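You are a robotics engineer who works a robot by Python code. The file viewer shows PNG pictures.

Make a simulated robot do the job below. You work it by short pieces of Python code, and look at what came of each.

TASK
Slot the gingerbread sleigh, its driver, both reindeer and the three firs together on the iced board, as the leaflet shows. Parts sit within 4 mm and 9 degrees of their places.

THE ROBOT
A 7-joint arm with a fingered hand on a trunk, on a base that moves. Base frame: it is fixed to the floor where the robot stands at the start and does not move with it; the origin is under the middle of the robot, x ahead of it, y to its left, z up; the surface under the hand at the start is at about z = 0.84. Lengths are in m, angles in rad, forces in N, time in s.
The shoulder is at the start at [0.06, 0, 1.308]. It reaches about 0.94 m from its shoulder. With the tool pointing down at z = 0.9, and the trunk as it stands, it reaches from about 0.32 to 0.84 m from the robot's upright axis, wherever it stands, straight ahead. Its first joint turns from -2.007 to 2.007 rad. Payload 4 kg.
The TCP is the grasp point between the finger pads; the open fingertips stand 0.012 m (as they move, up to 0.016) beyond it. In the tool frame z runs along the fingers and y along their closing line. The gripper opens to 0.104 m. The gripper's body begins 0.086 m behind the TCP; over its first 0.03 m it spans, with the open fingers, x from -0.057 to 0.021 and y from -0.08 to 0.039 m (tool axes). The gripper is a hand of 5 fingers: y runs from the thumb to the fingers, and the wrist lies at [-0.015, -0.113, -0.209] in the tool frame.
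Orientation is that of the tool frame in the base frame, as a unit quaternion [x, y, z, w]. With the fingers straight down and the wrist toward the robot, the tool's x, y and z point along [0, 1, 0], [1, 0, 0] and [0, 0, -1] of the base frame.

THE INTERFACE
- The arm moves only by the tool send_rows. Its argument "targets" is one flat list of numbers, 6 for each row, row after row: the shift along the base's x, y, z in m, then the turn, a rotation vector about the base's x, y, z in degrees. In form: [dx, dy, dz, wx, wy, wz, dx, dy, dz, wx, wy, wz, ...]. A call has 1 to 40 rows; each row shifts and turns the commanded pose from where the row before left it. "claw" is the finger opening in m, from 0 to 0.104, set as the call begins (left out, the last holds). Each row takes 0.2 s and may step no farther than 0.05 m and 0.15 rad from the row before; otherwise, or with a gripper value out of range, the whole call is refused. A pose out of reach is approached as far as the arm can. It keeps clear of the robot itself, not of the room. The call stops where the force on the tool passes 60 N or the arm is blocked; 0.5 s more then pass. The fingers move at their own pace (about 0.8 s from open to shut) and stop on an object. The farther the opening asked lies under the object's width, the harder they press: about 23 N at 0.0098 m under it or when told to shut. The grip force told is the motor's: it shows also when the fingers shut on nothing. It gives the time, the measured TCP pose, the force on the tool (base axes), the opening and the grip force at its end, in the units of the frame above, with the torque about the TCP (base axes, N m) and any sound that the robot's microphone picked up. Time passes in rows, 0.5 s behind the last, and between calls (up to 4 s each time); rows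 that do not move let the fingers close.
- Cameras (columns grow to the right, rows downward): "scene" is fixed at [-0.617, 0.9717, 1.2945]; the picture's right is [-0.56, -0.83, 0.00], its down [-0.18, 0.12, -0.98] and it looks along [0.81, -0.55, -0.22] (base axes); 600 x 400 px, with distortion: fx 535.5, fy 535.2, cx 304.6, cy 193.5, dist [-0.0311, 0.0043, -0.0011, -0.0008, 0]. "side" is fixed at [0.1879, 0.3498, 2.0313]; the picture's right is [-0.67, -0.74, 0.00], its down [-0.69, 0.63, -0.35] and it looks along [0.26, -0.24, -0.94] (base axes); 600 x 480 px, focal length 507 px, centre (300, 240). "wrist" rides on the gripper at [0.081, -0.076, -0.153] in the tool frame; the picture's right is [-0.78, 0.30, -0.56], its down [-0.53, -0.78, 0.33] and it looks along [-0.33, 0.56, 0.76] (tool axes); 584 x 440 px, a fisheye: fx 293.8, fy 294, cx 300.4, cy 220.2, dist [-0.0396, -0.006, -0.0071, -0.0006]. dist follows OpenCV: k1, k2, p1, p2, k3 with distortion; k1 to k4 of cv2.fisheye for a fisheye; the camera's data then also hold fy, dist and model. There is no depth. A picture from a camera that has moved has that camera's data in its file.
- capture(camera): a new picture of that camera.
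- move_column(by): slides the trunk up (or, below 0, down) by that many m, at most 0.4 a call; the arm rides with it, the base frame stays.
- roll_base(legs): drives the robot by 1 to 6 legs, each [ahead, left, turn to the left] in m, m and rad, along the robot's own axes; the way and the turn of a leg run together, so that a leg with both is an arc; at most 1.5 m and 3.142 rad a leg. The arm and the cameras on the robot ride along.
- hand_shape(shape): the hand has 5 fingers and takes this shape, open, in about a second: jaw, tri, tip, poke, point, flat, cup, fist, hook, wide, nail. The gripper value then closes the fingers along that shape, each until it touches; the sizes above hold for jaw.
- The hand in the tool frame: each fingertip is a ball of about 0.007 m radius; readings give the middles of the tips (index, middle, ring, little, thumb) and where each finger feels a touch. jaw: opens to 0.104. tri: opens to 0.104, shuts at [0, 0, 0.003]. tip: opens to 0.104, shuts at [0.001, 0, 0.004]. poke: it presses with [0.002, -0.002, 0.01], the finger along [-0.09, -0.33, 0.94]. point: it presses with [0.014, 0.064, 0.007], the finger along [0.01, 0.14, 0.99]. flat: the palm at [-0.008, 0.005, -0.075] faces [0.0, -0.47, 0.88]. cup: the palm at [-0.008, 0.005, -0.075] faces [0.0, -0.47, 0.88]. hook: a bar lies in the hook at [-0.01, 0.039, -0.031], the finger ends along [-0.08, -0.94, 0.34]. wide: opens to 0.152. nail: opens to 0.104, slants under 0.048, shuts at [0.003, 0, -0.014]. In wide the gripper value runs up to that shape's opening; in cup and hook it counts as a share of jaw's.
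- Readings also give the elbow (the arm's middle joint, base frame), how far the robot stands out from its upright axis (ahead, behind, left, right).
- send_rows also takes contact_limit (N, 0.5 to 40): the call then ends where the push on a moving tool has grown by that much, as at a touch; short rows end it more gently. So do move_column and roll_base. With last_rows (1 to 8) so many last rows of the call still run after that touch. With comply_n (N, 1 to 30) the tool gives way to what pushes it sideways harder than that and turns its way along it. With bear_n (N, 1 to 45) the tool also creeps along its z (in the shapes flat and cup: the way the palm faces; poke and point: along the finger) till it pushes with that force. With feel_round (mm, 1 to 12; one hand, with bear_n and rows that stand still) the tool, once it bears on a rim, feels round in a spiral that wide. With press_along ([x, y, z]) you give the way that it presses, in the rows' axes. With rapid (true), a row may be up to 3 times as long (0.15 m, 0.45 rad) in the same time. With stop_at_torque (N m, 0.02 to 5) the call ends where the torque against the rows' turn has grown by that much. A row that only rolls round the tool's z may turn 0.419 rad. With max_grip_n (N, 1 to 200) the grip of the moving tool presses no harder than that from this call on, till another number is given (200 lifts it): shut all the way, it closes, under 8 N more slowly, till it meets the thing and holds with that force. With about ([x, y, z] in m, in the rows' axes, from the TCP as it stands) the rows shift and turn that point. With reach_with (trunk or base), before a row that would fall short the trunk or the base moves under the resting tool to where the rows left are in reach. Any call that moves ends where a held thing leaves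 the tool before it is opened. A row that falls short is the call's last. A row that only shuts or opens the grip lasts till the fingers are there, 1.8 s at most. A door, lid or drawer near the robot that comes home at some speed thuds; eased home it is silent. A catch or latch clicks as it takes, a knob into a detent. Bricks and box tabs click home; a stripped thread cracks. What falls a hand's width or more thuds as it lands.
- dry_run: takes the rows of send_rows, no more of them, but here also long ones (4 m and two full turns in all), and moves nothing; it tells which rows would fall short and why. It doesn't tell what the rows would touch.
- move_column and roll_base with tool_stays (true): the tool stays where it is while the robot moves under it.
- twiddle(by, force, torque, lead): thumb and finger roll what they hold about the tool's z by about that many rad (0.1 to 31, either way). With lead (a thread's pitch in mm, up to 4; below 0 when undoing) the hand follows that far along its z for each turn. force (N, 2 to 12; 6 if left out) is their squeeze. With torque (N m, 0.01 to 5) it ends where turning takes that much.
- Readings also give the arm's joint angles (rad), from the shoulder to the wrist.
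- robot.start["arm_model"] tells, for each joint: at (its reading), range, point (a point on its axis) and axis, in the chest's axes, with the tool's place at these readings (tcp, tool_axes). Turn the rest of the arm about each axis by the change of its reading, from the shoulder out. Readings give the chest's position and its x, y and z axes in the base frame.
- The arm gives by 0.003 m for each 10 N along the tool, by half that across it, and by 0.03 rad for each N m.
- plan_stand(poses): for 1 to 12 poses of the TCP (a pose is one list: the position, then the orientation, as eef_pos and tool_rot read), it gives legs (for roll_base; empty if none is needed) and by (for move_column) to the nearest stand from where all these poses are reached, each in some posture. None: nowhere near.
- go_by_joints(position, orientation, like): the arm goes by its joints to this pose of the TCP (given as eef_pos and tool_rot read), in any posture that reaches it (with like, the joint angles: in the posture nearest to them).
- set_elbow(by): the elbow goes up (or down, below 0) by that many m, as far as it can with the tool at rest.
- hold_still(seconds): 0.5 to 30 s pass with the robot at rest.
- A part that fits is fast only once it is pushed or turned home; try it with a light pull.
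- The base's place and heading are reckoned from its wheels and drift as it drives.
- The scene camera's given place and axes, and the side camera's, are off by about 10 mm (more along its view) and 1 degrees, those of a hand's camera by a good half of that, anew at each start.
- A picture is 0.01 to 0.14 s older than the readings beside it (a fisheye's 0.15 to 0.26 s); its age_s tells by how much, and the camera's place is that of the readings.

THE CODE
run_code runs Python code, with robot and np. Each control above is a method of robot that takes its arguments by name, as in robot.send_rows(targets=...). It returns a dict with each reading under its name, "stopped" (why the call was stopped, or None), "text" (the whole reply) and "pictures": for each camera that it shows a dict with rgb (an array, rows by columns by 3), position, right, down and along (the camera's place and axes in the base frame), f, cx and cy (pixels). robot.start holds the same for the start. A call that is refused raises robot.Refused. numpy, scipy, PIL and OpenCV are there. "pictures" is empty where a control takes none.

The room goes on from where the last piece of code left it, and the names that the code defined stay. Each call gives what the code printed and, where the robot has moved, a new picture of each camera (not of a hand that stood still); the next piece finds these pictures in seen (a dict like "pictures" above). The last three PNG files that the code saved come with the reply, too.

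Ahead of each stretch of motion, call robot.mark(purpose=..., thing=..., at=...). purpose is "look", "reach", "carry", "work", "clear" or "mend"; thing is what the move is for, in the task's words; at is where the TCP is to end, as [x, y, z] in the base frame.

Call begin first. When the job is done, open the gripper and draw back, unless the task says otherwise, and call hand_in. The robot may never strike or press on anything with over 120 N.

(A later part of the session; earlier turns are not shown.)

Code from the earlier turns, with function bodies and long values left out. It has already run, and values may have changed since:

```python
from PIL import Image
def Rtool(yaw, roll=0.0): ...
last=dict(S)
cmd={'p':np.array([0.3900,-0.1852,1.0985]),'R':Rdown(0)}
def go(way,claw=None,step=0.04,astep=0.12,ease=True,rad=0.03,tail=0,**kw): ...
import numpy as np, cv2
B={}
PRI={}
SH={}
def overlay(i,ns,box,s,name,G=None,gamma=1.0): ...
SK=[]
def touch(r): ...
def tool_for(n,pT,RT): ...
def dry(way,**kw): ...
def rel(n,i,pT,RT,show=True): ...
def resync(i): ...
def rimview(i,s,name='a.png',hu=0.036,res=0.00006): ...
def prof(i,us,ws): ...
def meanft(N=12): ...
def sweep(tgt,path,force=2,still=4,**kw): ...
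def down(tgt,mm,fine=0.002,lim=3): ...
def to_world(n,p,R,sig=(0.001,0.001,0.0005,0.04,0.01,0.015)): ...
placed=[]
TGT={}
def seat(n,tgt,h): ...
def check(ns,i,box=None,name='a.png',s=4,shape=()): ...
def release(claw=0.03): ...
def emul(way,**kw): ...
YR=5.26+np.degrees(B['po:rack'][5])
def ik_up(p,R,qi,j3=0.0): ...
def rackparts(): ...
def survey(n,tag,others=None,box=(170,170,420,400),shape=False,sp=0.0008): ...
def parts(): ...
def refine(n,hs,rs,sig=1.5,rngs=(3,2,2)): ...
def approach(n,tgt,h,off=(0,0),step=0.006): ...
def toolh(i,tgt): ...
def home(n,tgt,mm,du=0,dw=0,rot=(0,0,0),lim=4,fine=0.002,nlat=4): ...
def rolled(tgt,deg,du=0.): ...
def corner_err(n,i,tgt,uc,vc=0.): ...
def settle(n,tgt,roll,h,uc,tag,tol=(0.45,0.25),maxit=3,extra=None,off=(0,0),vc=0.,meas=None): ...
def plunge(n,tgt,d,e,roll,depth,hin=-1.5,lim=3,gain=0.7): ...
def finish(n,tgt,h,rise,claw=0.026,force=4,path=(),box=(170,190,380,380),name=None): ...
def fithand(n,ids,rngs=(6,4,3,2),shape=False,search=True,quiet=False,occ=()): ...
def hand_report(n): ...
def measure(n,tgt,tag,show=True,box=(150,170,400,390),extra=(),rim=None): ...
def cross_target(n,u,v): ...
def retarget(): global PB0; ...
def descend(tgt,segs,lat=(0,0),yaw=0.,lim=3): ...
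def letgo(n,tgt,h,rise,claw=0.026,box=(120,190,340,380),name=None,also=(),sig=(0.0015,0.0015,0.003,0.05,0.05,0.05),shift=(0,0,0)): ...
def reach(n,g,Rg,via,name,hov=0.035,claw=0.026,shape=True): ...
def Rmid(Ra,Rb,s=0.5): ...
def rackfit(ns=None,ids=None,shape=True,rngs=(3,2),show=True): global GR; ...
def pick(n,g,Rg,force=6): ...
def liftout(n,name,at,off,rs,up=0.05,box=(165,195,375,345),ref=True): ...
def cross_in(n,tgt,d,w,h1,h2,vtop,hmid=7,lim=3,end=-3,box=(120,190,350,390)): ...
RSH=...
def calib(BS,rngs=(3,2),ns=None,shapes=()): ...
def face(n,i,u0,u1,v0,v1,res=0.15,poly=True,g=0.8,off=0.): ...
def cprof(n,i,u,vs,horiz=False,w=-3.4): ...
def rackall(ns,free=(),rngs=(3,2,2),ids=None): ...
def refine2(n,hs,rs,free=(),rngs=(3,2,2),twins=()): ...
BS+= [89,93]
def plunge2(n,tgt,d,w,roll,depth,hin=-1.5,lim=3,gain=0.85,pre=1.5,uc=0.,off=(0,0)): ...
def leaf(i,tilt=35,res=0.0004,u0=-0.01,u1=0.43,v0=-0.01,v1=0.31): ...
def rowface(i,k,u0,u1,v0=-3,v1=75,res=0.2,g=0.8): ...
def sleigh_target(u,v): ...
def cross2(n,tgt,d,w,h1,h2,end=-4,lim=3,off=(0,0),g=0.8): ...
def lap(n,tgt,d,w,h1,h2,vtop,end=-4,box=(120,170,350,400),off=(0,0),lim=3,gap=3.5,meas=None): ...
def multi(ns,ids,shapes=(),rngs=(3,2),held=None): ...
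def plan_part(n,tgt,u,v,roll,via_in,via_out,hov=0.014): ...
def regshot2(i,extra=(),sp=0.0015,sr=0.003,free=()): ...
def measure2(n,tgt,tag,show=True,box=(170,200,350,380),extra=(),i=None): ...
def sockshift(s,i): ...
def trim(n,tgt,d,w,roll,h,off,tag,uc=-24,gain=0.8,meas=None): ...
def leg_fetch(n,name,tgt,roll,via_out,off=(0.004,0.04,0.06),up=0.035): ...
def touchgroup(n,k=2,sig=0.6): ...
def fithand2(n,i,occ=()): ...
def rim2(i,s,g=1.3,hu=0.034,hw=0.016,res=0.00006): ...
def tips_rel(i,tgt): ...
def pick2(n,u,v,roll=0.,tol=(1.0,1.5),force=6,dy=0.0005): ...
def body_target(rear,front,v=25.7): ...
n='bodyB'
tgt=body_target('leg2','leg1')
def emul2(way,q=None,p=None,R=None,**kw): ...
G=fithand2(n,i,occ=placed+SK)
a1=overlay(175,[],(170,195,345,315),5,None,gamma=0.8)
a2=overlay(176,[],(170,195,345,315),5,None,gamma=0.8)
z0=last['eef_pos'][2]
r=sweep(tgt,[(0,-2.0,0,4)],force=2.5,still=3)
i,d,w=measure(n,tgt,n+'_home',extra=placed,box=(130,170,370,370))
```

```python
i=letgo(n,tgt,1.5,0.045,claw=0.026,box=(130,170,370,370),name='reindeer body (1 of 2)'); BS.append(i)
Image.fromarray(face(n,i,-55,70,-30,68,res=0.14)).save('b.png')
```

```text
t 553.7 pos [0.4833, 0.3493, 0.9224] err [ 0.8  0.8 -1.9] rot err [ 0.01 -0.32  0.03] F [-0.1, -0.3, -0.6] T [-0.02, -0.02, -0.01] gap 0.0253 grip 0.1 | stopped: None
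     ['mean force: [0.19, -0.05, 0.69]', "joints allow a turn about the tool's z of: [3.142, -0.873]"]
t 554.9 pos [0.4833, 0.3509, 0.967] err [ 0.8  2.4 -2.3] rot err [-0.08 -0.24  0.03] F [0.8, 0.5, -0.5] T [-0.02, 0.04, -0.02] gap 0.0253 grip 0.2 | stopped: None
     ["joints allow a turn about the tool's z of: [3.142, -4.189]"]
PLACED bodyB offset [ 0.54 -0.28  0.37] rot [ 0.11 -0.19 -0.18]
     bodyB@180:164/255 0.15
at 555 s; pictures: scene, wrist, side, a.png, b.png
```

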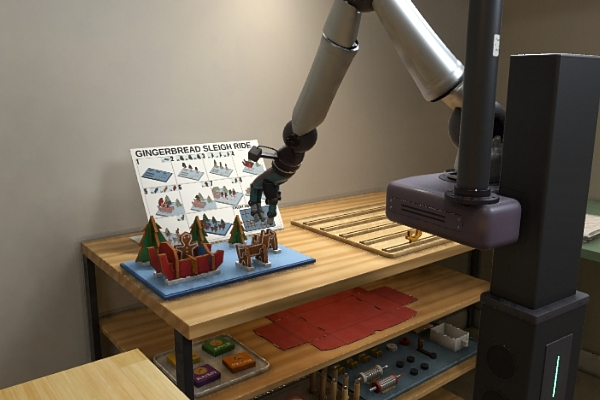

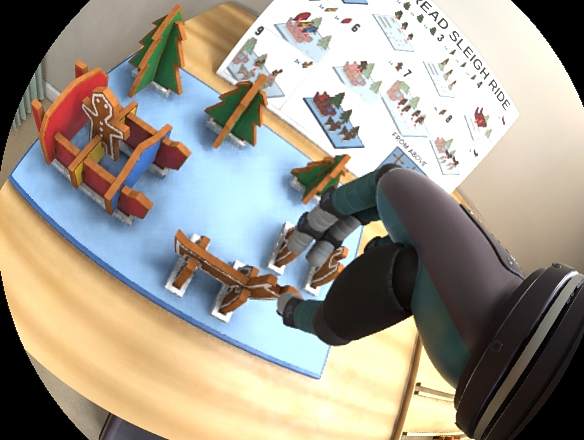

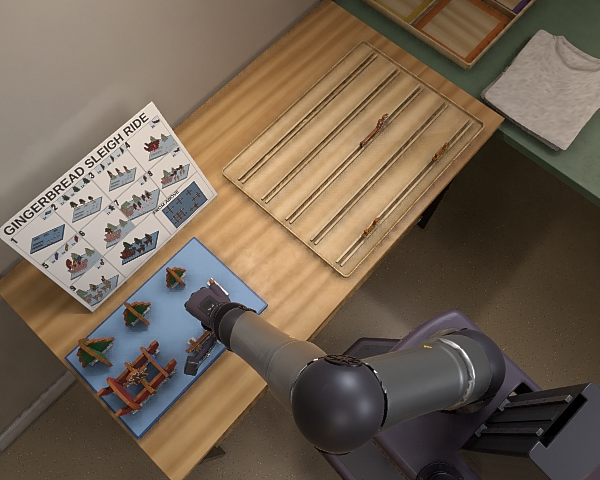

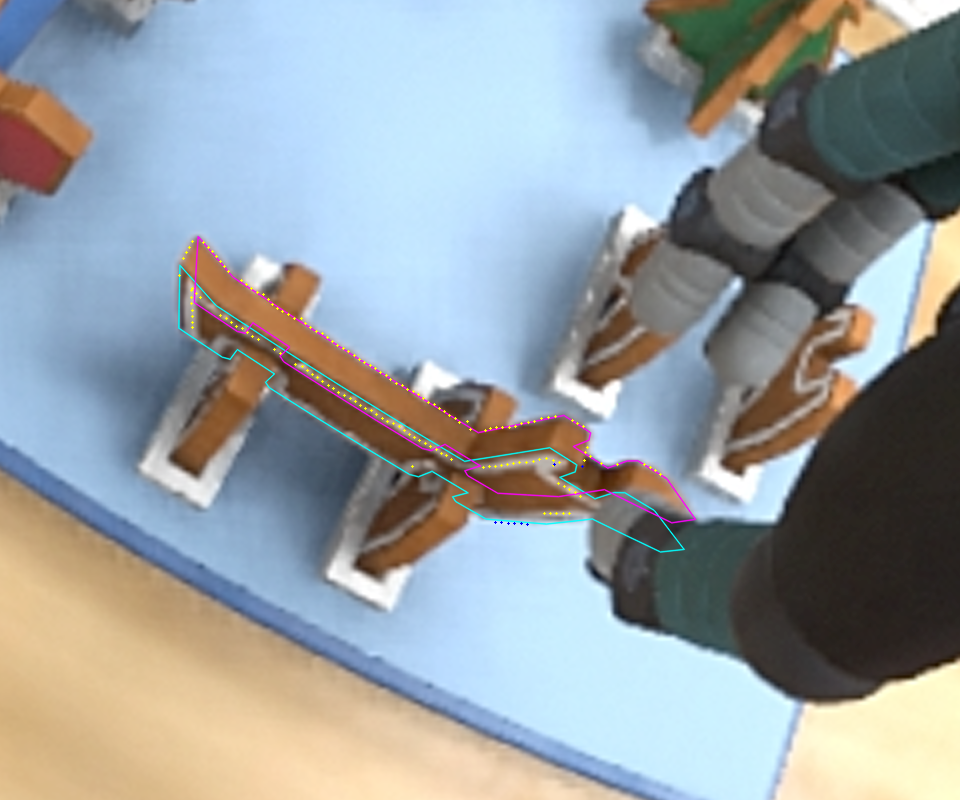

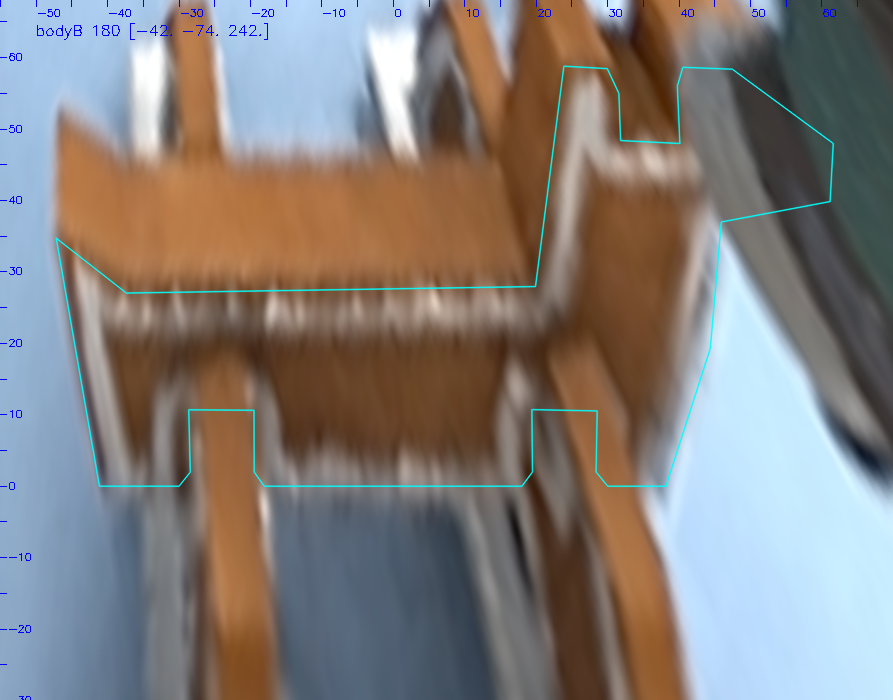

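```python
n='bodyA'; tgt=body_target('leg3','leg4'); TGT[n]=tgt
g,Rg,via,a,A,ok=plan_part(n,tgt,34,39.5,0,[((0.492,0.29,0.975),0.1),((0.60,-0.21,0.968),0.9)],[((0.57,0.08,0.975),0.6)])
print(g,a,ok)
if ok: i=reach(n,g,Rg,via,'reindeer body (2 of 2)',hov=0.04,claw=0.026,shape=False); RSH.append(i)
```

```text
spacing 48.198966893833195
emul end [ 0.73  1.28 -0.18  0.95 -2.08 -0.74  1.54] lo [-1.1  0.6 -0.6  0.9 -2.1 -0.8  0.4] hi [ 0.7  1.3  0.4  2.2  0.2 -0.1  1.6]
dry: every row is in reach
emul end [-0.71  0.88 -0.37  1.89 -0.11 -0.18  0.57] lo [-1.1  0.6 -0.6  1.  -1.1 -0.2 -0.7] hi [1.3 1.5 1.2 2.2 0.2 0.7 0.6]
dry: every row is in reach
[ 0.61515363 -0.32287556  0.88950943] [0.55900544 0.27623118 0.92353849] True
emul end [ 1.25  1.56  1.16  0.95 -0.89  0.69 -0.69] lo [-1.1  0.6 -0.6  0.9 -1.1 -0.2 -0.7] hi [1.3 1.6 1.2 2.2 0.2 0.7 0.6]
dry: every row is in reach
t 560.6 pos [0.6155, -0.3246, 0.9277] err [ 0.3 -1.7 -1.8] rot err [ 0.17 -0.15  0.11] F [0.3, 0.2, -0.3] T [-0.02, -0.03, 0.0] gap 0.0253 grip 0.0 | stopped: None
     ["joints allow a turn about the tool's z of: [2.443, -0.698]"]
[1.274, 1.51, 1.208, 0.997, -0.932, 0.737, -0.634]
bodyA@181:199/228 0.11 [-0.1 -0.4 -0.4 -0.2  0.3  0.1]
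bodyA [ 0.6115 -0.2891  0.846 ] [ 0.34 -0.02  0.05]
[[-30.0, 0.0], [-28.4, 2.0], [-28.6, 10.7], [-19.5, 10.6], [-19.5, 2.0], [-18.1, -0.0], [18.0, 0.0], [19.5, 2.0], [19.4, 10.7], [28.5, 10.5], [28.4, 2.0], [30.0, 0.0], [38.2, 0.0], [44.4, 19.3], [45.9, 37.0], [61.1, 39.9], [61.6, 48.0], [47.5, 58.4], [40.5, 58.6], [39.8, 56.0], [40.1, 48.0], [31.8, 48.4], [31.6, 55.0], [29.9, 58.5], [23.9, 58.8], [19.9, 27.9], [-37.4, 27.0], [-47.2, 34.7], [-41.2, 0.0]]
at 561 s; pictures: scene, wrist, side, a.png
```

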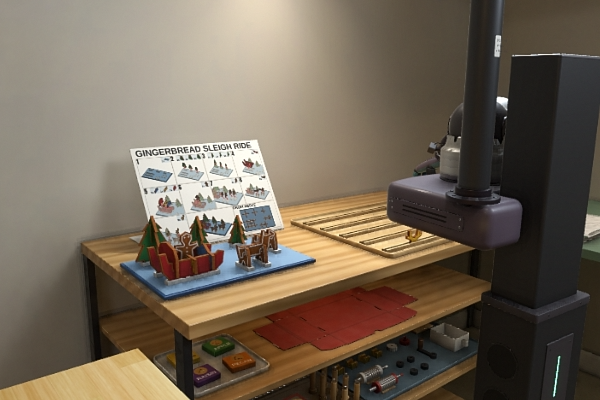

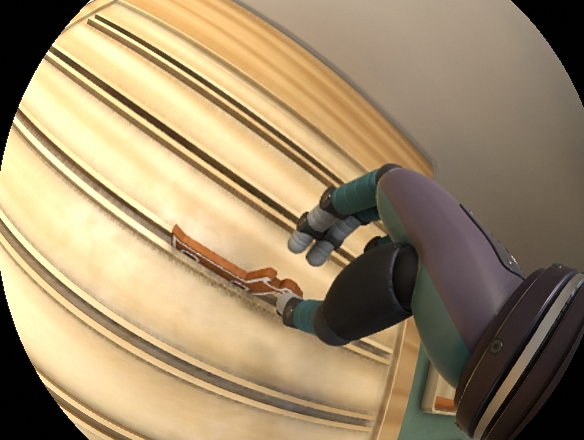

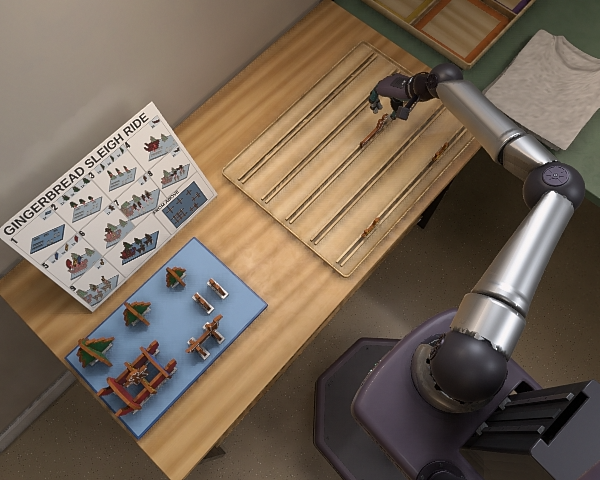

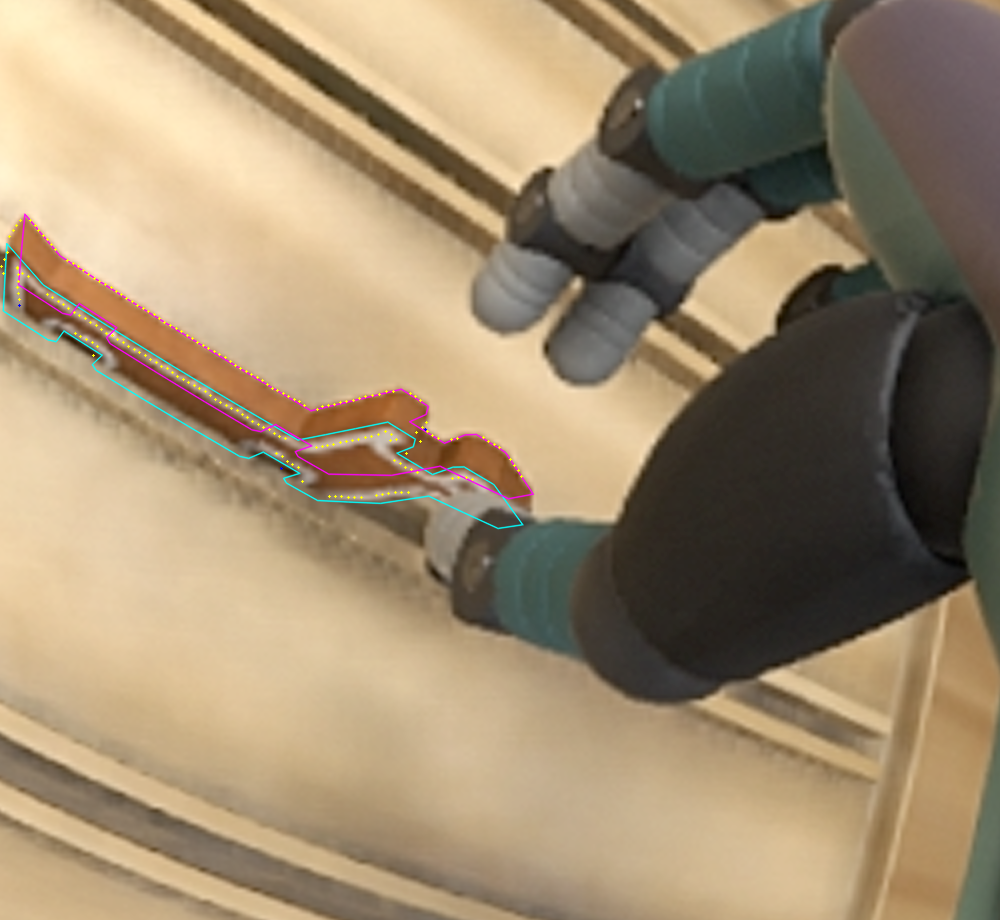

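```python
i=pick2(n,34,39.5,tol=(2.0,2.0),dy=0.002)
t_=touch(last)[0]
if i and last['finger_gap']>0.001:
    i=liftout(n,'reindeer body (2 of 2)',a,(-0.004,0.04,0.065),None,up=0.04,box=(150,190,350,330),ref=False)
    G=fithand2(n,i); overlay(i,[n],(150,190,350,330),5,'a.png',G,gamma=0.8)
```

```text
t 562.5 pos [0.6169, -0.3212, 0.8901] err [0.3 1.5 0.6] rot err [-0.17  0.15 -0.29] F [-0.2, 0.5, -1.1] T [0.0, 0.02, 0.01] gap 0.0253 grip 0.1 | stopped: None
     ["joints allow a turn about the tool's z of: [2.443, -0.698]"]
   at [-1.3  0.5 -0. ] bodyA@182:218/240 0.13
t 564.5 pos [0.617, -0.3211, 0.8901] err [0.  0.3 0.6] rot err [ 0.    0.05 -0.07] F [-0.1, -0.2, -0.4] T [0.02, 0.0, 0.03] gap 0.0032 grip 5.6 | stopped: None
     ['mean force: [0.31, -0.17, 0.02]', 'touch: [[0.0086, 0.0014, 0.004], [-0.0082, 0.0008, 0.0042], -, -, [-0.0002, -0.0059, 0.0031]]', "joints allow a turn about the tool's z of: [2.443, -0.698]"]
bodyA in tool [32.7 -1.5 44.1] turned [0. 0. 0.] pinch at [32.7  1.1 40.1]
['touch: [[0.0095, 0.0009, 0.0036], [-0.0077, 0.0011, 0.0035], -, -, [-0.0006, -0.0062, 0.0036]]']
t 566.5 pos [0.6145, -0.2826, 0.9542] err [ 2.4 -1.1 -0.9] rot err [-0.26  0.11 -0.02] F [0.6, 0.0, -0.6] T [-0.01, 0.0, 0.01] gap 0.0025 grip 6.0 | stopped: None
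     ['touch: [[0.0085, 0.0008, 0.0037], [-0.008, 0.0006, 0.0038], -, -, [-0.0002, -0.0066, 0.0027]]', "joints allow a turn about the tool's z of: [2.618, -1.047]"]
bodyA in tool [33.1 -2.7 44.1] turned [-1.8  0.6 -1.4] pinch at [32.6  1.9 40.5]
    bodyA@184:254/329 0.15
['touch: [[0.0088, 0.0016, 0.004], [-0.008, 0.001, 0.0037], -, -, [0.0005, -0.0069, 0.0037]]']
bodyA in tool [32.9 -2.7 44.3] turned [-1.8  0.5 -1.4] pinch at [32.6  1.8 40.6]
    bodyA@184:253/328 0.15 209 touch [0.5 0.3] [0.15 0.14 0.28 0.18 0.29 0.16]
at 567 s; pictures: scene, wrist, side, a.png
```

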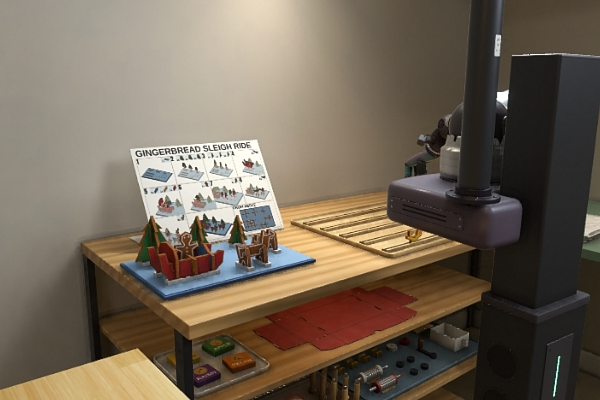

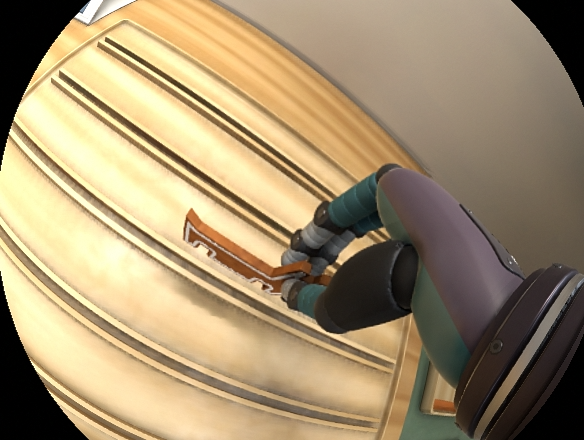

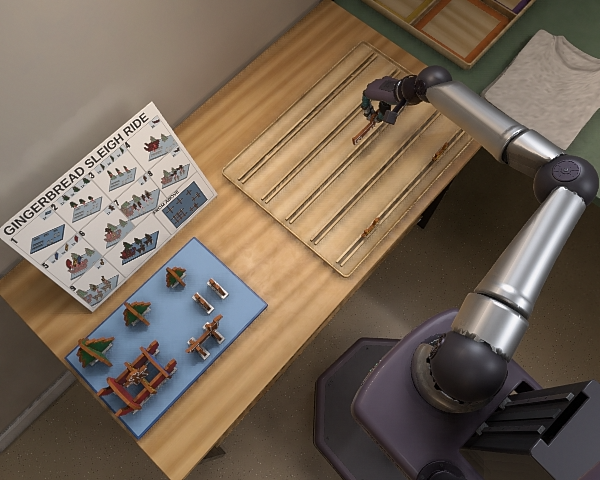

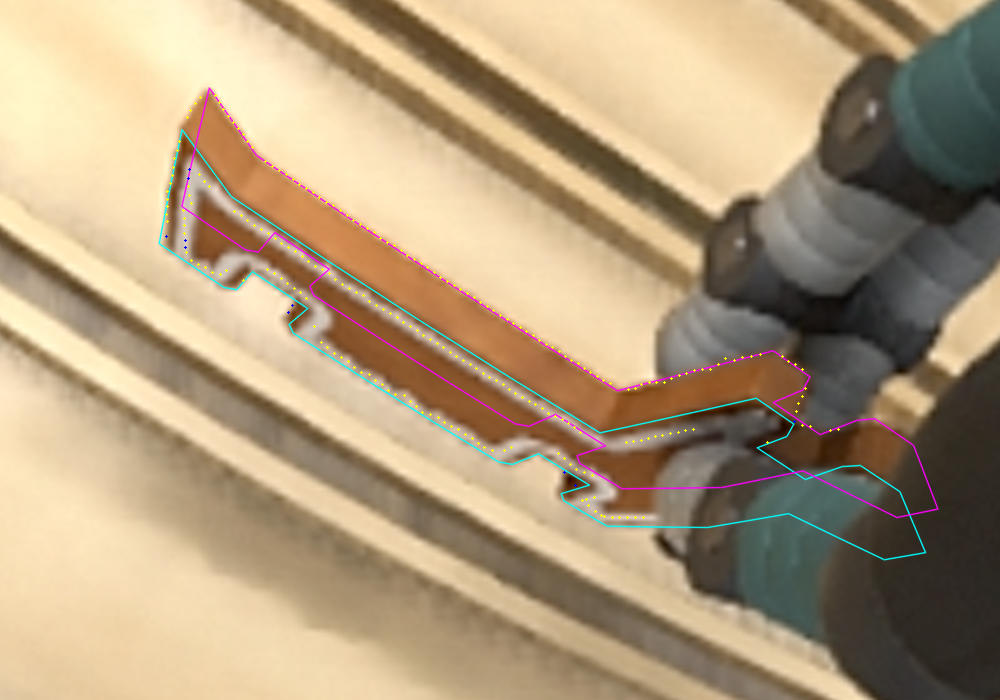

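```python
a,A=tool_for(n,tgt[0]+tgt[1][:,2]*0.034,tgt[1])
way=[(np.array([0.575,0.06,0.985]),Rmid(cmd['R'],A,0.6)),(a+[0.002,-0.05,0.024],A),(a+[0,0,0.014],A),(a,A)]
emul(way,rad=0.04)
if dry(way,rad=0.04):
    r=go(way,rad=0.04); print(r['joint angles'])
    i,d,w=measure(n,tgt,n+'_hover',extra=placed,box=(130,170,370,370))
```

```text
emul end [-0.74  0.76 -0.41  1.93 -0.17 -0.13  0.59] lo [-0.7  0.6 -0.4  1.2 -1.2 -0.2 -0.5] hi [ 1.3  1.4  1.2  2.  -0.2  0.7  0.6]
dry: every row is in reach
t 571.6 pos [0.5608, 0.2766, 0.9559] err [ 0.2 -1.3 -2.7] rot err [-0.11  0.28  0.28] F [0.5, -0.4, -0.7] T [0.0, 0.03, 0.02] gap 0.0017 grip 6.2 | stopped: None
     ['touch: [[0.01, 0.0009, 0.0041], [-0.0084, 0.0011, 0.004], -, -, [-0.0005, -0.0059, 0.003]]', "joints allow a turn about the tool's z of: [3.142, -0.524]"]
[-0.754, 0.775, -0.424, 1.923, -0.243, -0.138, 0.668]
bodyA in tool [33.  -4.6 44. ] turned [-3.5  0.1 -0.3] pinch at [33.   2.  40.1]
    bodyA@185:252/336 0.12
    board fit 1471 0.26 [ 0.1 -0.8  1.6 -0.2  0.7 -0.1] tool [34.15  2.16 78.24]
REL bodyA offset u,w,v mm [ 1.61 -2.44 33.91] rot deg [-1.99 -0.55  1.33]
at 572 s; pictures: scene, wrist, side, a.png
```

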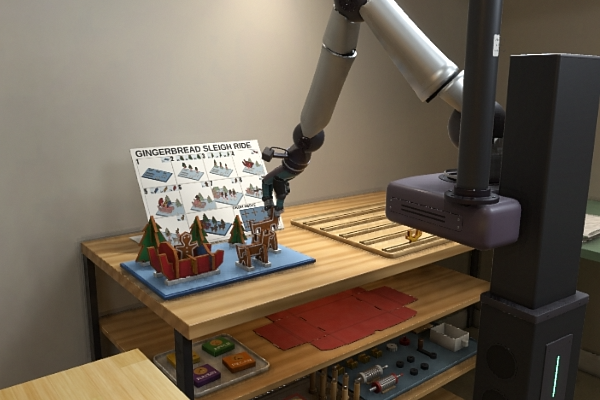

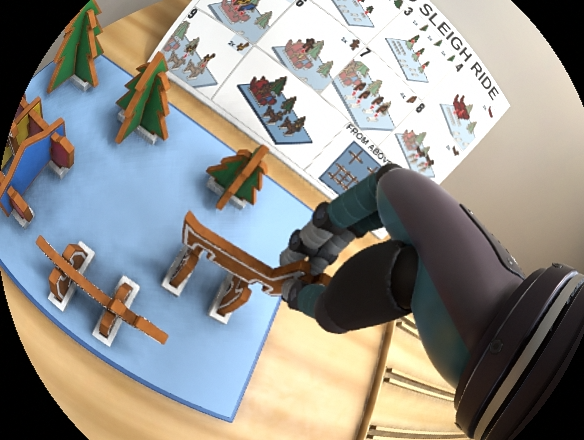

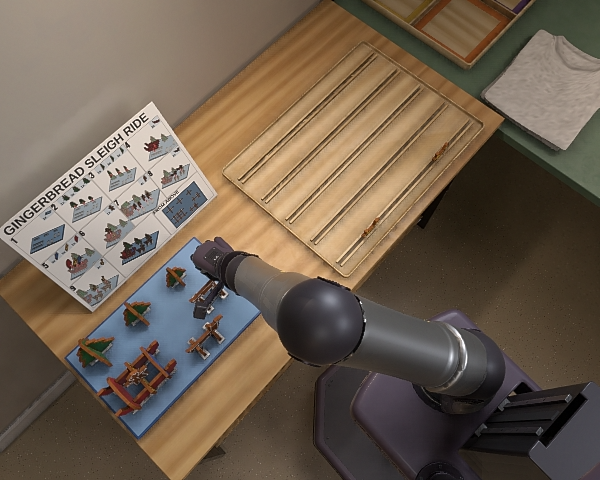

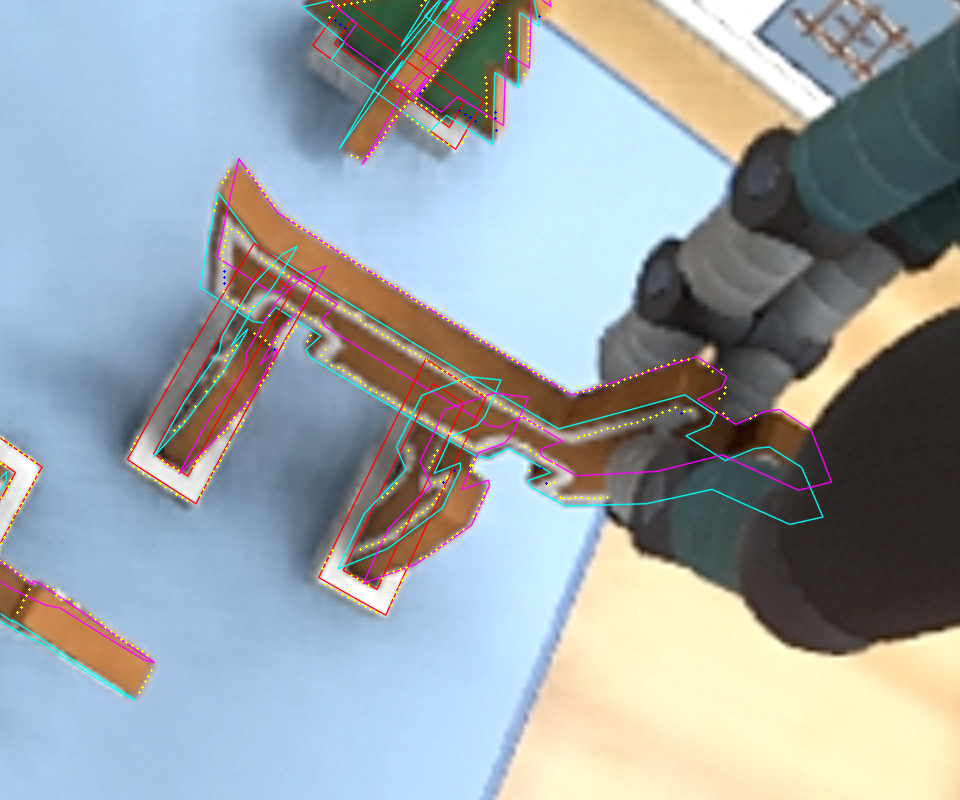

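```python
r,d,w=lap(n,tgt,d,w,25,14.3,10.6,end=-1.0,box=(130,170,370,370),off=(0,0.0),lim=2); print(last['mean force'])
```

```text
t 573.8 pos [0.5637, 0.2788, 0.943] err [1.6 1.3 0.8] rot err [-0.03 -0.03  0.11] F [-0.3, 0.3, 0.4] T [0.01, -0.02, 0.02] gap 0.0024 grip 6.4 | stopped: None
     ['touch: [[0.0092, 0.0014, 0.004], [-0.008, 0.0004, 0.0036], -, -, [-0.0001, -0.0063, 0.0032]]', "joints allow a turn about the tool's z of: [3.142, -0.698]"]
   went down 13.1
bodyA in tool [32.9 -4.5 43.9] turned [-3.3  0.3 -0.5] pinch at [32.8  2.1 40.2]
    bodyA@186:250/333 0.13
    board fit 1473 0.27 [-0.7 -0.8 -0.  -1.4 -0.2  0. ] tool [32.5   4.61 63.11]
REL bodyA offset u,w,v mm [-0.01  0.76 18.81] rot deg [-1.76 -0.32  0.09]
   slot top [-0.07  1.09 29.4 ]
t 577.4 pos [0.5633, 0.2782, 0.9251] err [0. 0. 0.] rot err [ 0.01 -0.01  0.01] F [0.1, 0.2, 0.2] T [-0.01, -0.01, 0.0] gap 0.0024 grip 5.6 | stopped: stopped in row 12: the force on the tool changed by as much as was asked; the commanded pose now lies on the row's line, as far along as the tool got
     ['touch: [[0.0093, -0.0001, 0.0043], [-0.0087, 0.0005, 0.0036], -, -, [-0.0007, -0.006, 0.0033]]', "joints allow a turn about the tool's z of: [3.142, -0.698]", "stopped in row 12: the force on the tool changed by as much as was asked; the commanded pose now lies on the row's line, as far along as the tool got"]
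   went down 17.8
bodyA in tool [33.7 -5.7 43.1] turned [-4.1  1.3  0.3] pinch at [32.8  2.3 40.1]
    bodyA@187:222/296 0.16
    board fit 1509 0.32 [-0.5 -0.4  1.  -0.3  0.2 -0.6] tool [32.38  4.05 45.99]
REL bodyA offset u,w,v mm [-0.83 -1.09  2.47] rot deg [-2.71  0.67  0.89]
t 577.9 pos [0.5633, 0.2782, 0.9252] err [ 0.9  0.  -0.8] rot err [ 0.04 -0.09  0.01] F [-0.2, 0.0, 0.7] T [0.0, 0.01, 0.0] gap 0.0023 grip 5.7 | stopped: None
     ['mean force: [-0.47, 0.02, 0.54]', 'touch: [[0.0095, 0.0013, 0.004], [-0.0078, 0.0019, 0.0035], -, -, [0.0, -0.0058, 0.0031]]']
[-0.47, 0.02, 0.54]
at 578 s; pictures: scene, wrist, side, a.png
```

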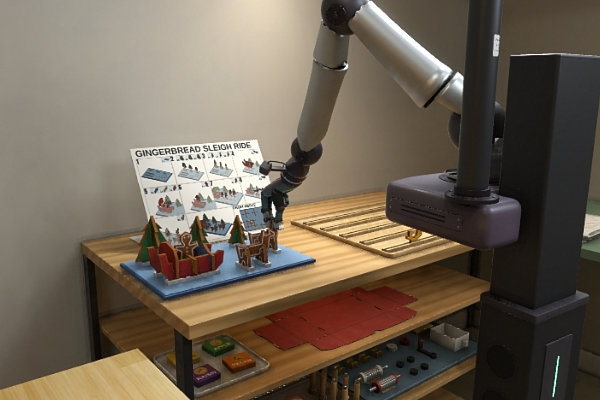

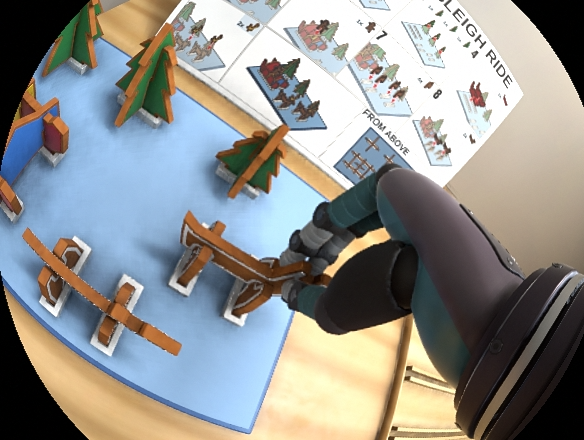

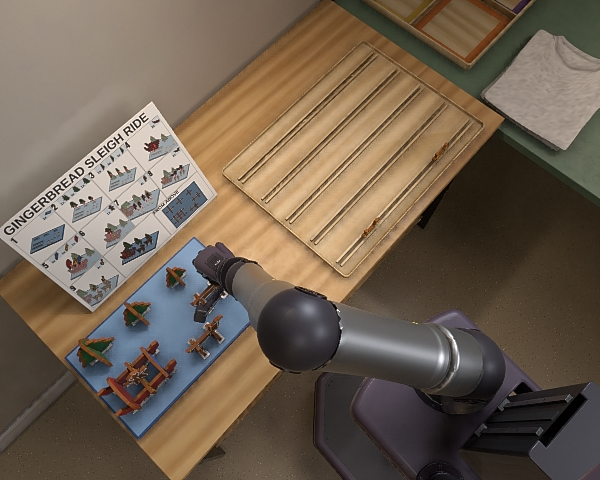

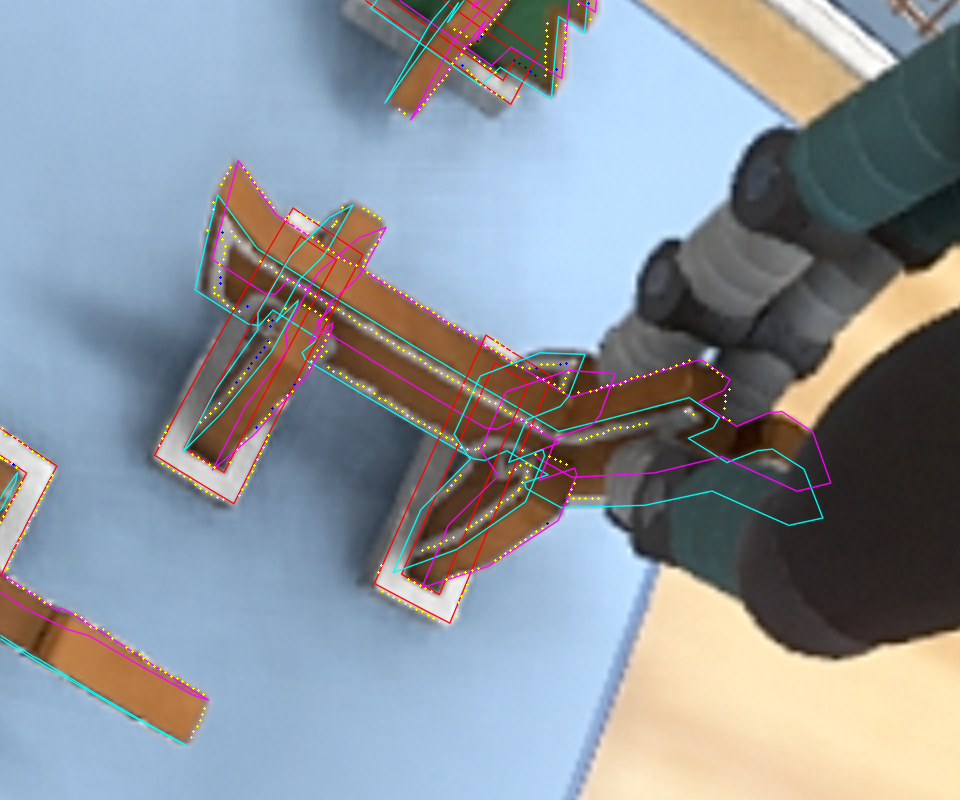

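```python
robot.mark(purpose='work',thing='reindeer body (2 of 2): press home',at=list(cmd['p']))
z0=last['eef_pos'][2]; r=sweep(tgt,[(0,-1.3,0,3)],force=2.5,still=3); print('sank',1000*(z0-r['eef_pos'][2]))
i=letgo(n,tgt,0.5,0.045,claw=0.026,box=(130,170,370,370),name='reindeer body (2 of 2)'); BS.append(i)
G=multi(['bodyA','bodyB'],[180,185,186,i])
Image.fromarray(face(n,i,-55,70,-30,68,res=0.14)).save('b.png')
```

```text
t 579.2 pos [0.5625, 0.2799, 0.9248] err [0. 0. 0.] rot err [ 0.04 -0.09  0.01] F [0.2, -1.0, 1.8] T [-0.01, 0.02, 0.02] gap 0.0024 grip 6.5 | stopped: None
     ['mean force: [0.16, -0.53, 1.73]', 'touch: [[0.0092, 0.0011, 0.0037], [-0.0083, 0.0009, 0.0037], -, -, [-0.0005, -0.006, 0.003]]', "joints allow a turn about the tool's z of: [3.142, -0.698]"]
sank 0.40000000000006697
t 580.9 pos [0.5615, 0.2802, 0.9231] err [-1.   0.3 -1.7] rot err [ 0.04 -0.09  0.01] F [0.7, -0.3, 0.9] T [-0.02, 0.02, 0.01] gap 0.0249 grip 0.1 | stopped: None
     ['mean force: [-0.12, -0.27, 0.82]', "joints allow a turn about the tool's z of: [3.142, -0.698]"]
t 582.0 pos [0.5625, 0.2791, 0.9706] err [ 0.  -0.8  0.8] rot err [-0.04 -0.18  0.01] F [-0.1, 0.4, -0.3] T [0.01, 0.0, -0.01] gap 0.0249 grip 0.1 | stopped: None
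     ["joints allow a turn about the tool's z of: [3.142, -0.524]"]
PLACED bodyA offset [-0.49 -0.48  1.67] rot [0.49 0.12 0.45]
     bodyA@188:162/256 0.13
   bodyA [-0.48 -0.34  1.61] [0.41 0.15 0.48] z 0.8822
   bodyB [ 0.44 -0.23 -0.2 ] [-0.22  0.19 -0.21] z 0.8817
at 583 s; pictures: scene, wrist, side, a.png, b.png
```

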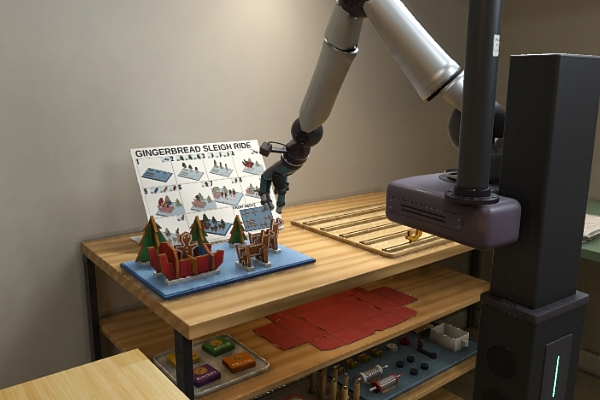

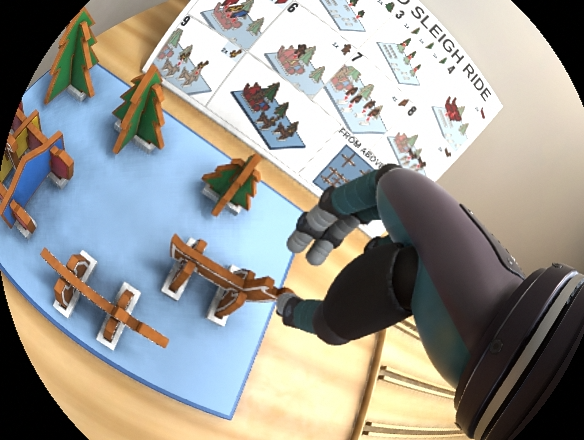

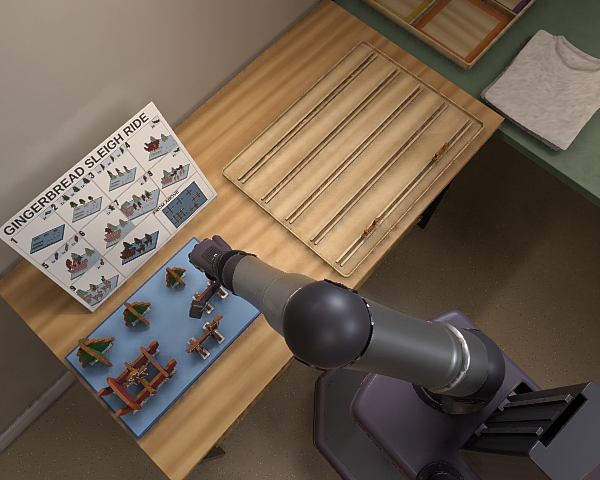

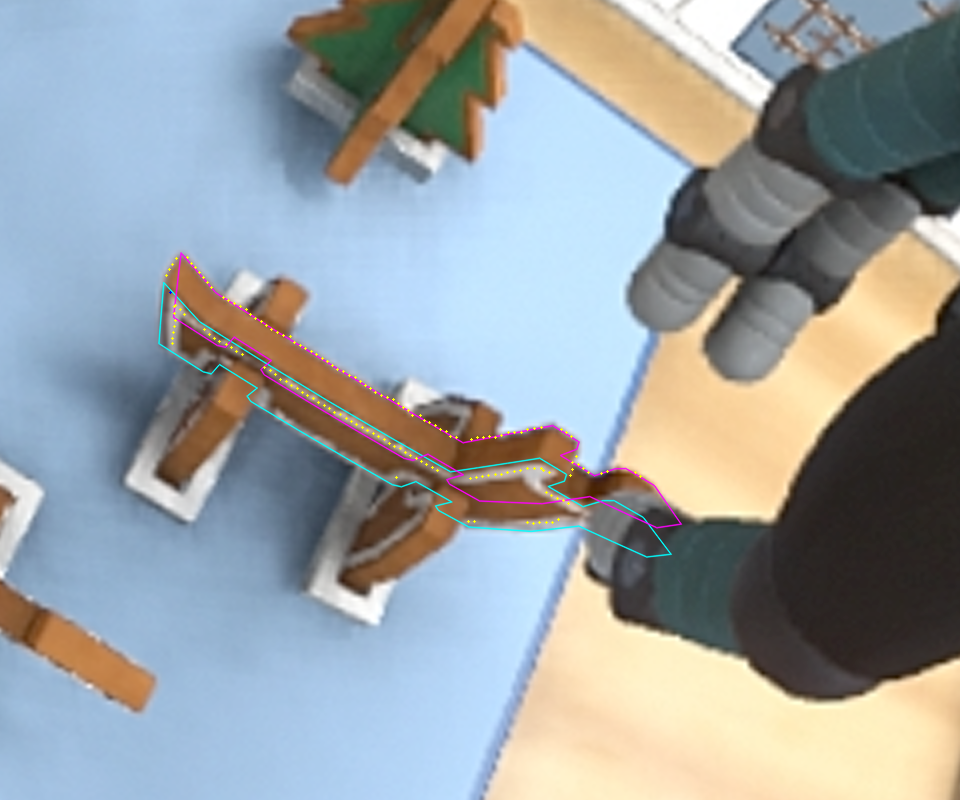

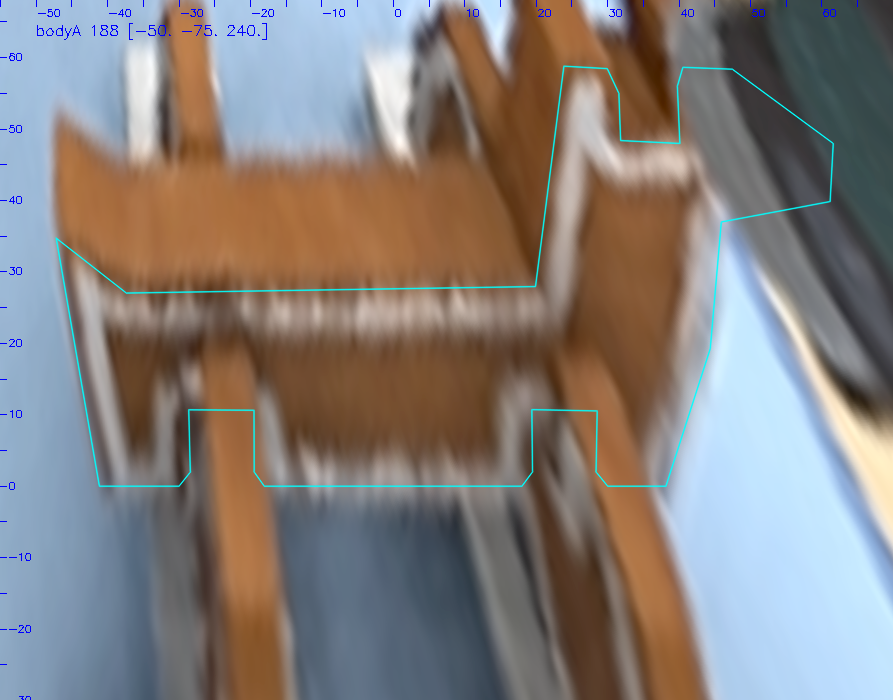

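```python
print(Rtool(YR,12).round(2))
sh=B['sh:antler'].reshape(-1,2); print(sh.round(1).tolist(), SH['antler'])
n='ant1'; tgt=cross_target('bodyB',35.8,40.0); print(tgt)
g,Rg,via,a,A,ok=plan_part(n,tgt,20.5,24.8,12,[((0.555,0.22,0.972),0.1),((0.44,-0.04,0.95),0.9)],[((0.46,0.16,0.98),0.6)])
print(g,a,ok)
```

```text
[[-0.1   1.    0.02]
 [ 0.97  0.1  -0.21]
 [-0.21  0.   -0.98]]
[[4.6, 5.0], [4.6, 2.0], [6.0, 0.0], [13.0, 0.0], [13.8, 15.7], [32.2, 24.1], [32.8, 32.0], [22.3, 27.4], [23.7, 44.5], [15.3, 44.6], [10.5, 25.7], [-0.0, 21.5]] {'sym': 1, 'col': 'yellow', 'axis': array([False, False, False, False, False, False, False, False, False, False, False,  True])}
(array([0.48006218, 0.34736226, 0.92155924]), array([[ 0.99581299, -0.09140738,  0.00108578],
       [ 0.09140749,  0.99581357, -0.00005724],
       [-0.001076  ,  0.00015625,  0.99999941]]))
emul end [ 0.13  1.02 -0.58  2.19 -0.73 -0.91  0.27] lo [-0.8  0.6 -0.6  1.9 -0.9 -0.9  0.3] hi [ 0.1  1.  -0.4  2.3 -0.2 -0.1  0.7]
dry: every row is in reach
emul end [-0.55  0.81 -0.26  1.82 -1.67 -0.71  0.55] lo [-0.8  0.5 -0.6  1.8 -1.8 -0.9  0.3] hi [ 0.1  1.  -0.3  2.4 -0.2 -0.1  0.7]
dry: every row is in reach
[ 0.42318148 -0.11210753  0.87436316] [0.49962126 0.34976901 0.95023417] True
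at 583 s; pictures: scene, wrist, side
```

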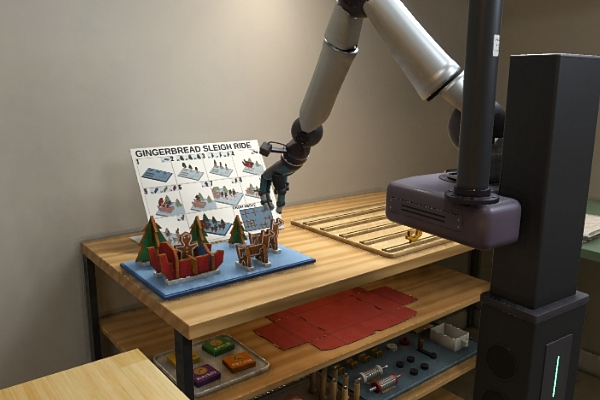

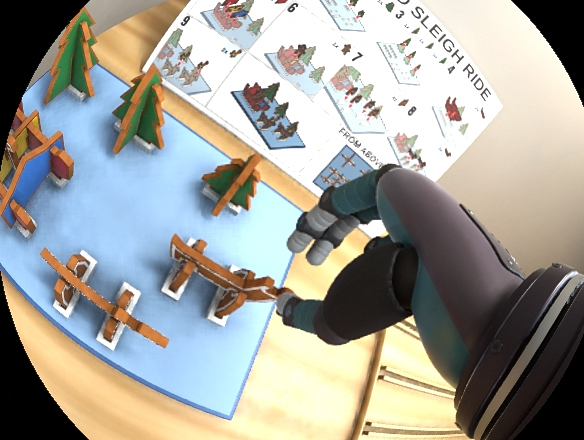

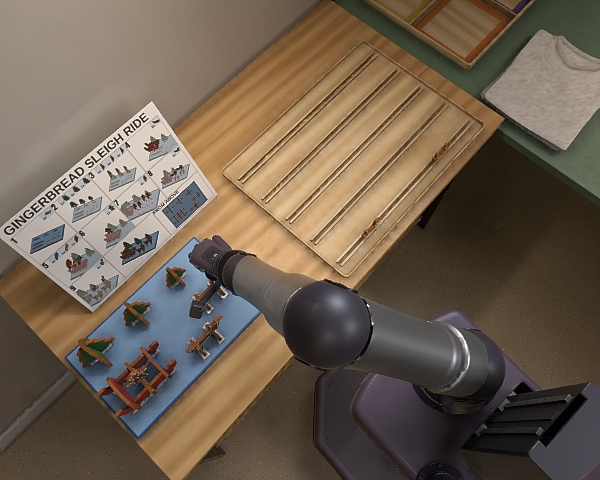

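```python
sh=B['sh:antler'].reshape(-1,2).copy(); sh[0]=[4.5,8.0]; B['sh:antler']=sh.ravel(); m0,s0=PRI['sh:antler']; m0=m0.copy(); m0[:2]=[4.5,8.0]; PRI['sh:antler']=(m0,s0); print(PRI['sh:antler'])
i=reach(n,g,Rg,via,'antlers (1 of 2)',hov=0.04,claw=0.026,shape=False); RSH.append(i)
```

```text
(array([ 4.5,  8. ,  4.6,  2. ,  6. ,  0. , 13. ,  0. , 13. , 14. , 33. , 22. , 32. , 31. , 23. , 27. , 23. , 44. , 15. , 44. , 11. , 26. ,  0. , 22.5]), array([0.3  , 1.   , 0.3  , 0.3  , 0.3  , 0.001, 1.5  , 0.001, 1.5  , 1.5  , 1.5  , 1.5  , 1.5  , 1.5  , 1.5  , 1.5  , 1.5  , 1.5  , 1.5  , 1.5  , 1.5  ,
       1.5  , 0.001, 1.5  ]))
emul end [ 0.13  1.02 -0.58  2.19 -0.73 -0.91  0.27] lo [-0.8  0.6 -0.6  1.9 -0.9 -0.9  0.3] hi [ 0.1  1.  -0.4  2.3 -0.2 -0.1  0.7]
dry: every row is in reach
t 586.4 pos [0.4221, -0.1095, 0.9117] err [-1.1  2.6 -2.7] rot err [ 0.16 -0.54  0.04] F [0.5, -0.3, -0.4] T [0.02, 0.02, -0.02] gap 0.0249 grip 0.0 | stopped: None
     ["joints allow a turn about the tool's z of: [4.538, -5.411]"]
[0.089, 0.915, -0.639, 2.241, -0.805, -0.883, 0.328]
ant1@189:171/230 0.21 ant2@189:38/75 0.27 [-0.8 -0.4 -0.1 -0.2  1.1  1.1]
ant1 [ 0.4214 -0.0925  0.8457] [1.64 0.09 0.1 ]
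[[4.5, 8.0], [4.6, 2.0], [6.0, 0.0], [13.0, 0.0], [13.8, 15.7], [32.2, 24.1], [32.8, 32.0], [22.3, 27.4], [23.7, 44.5], [15.3, 44.6], [10.5, 25.7], [-0.0, 21.5]]
at 587 s; pictures: scene, wrist, side, a.png
```

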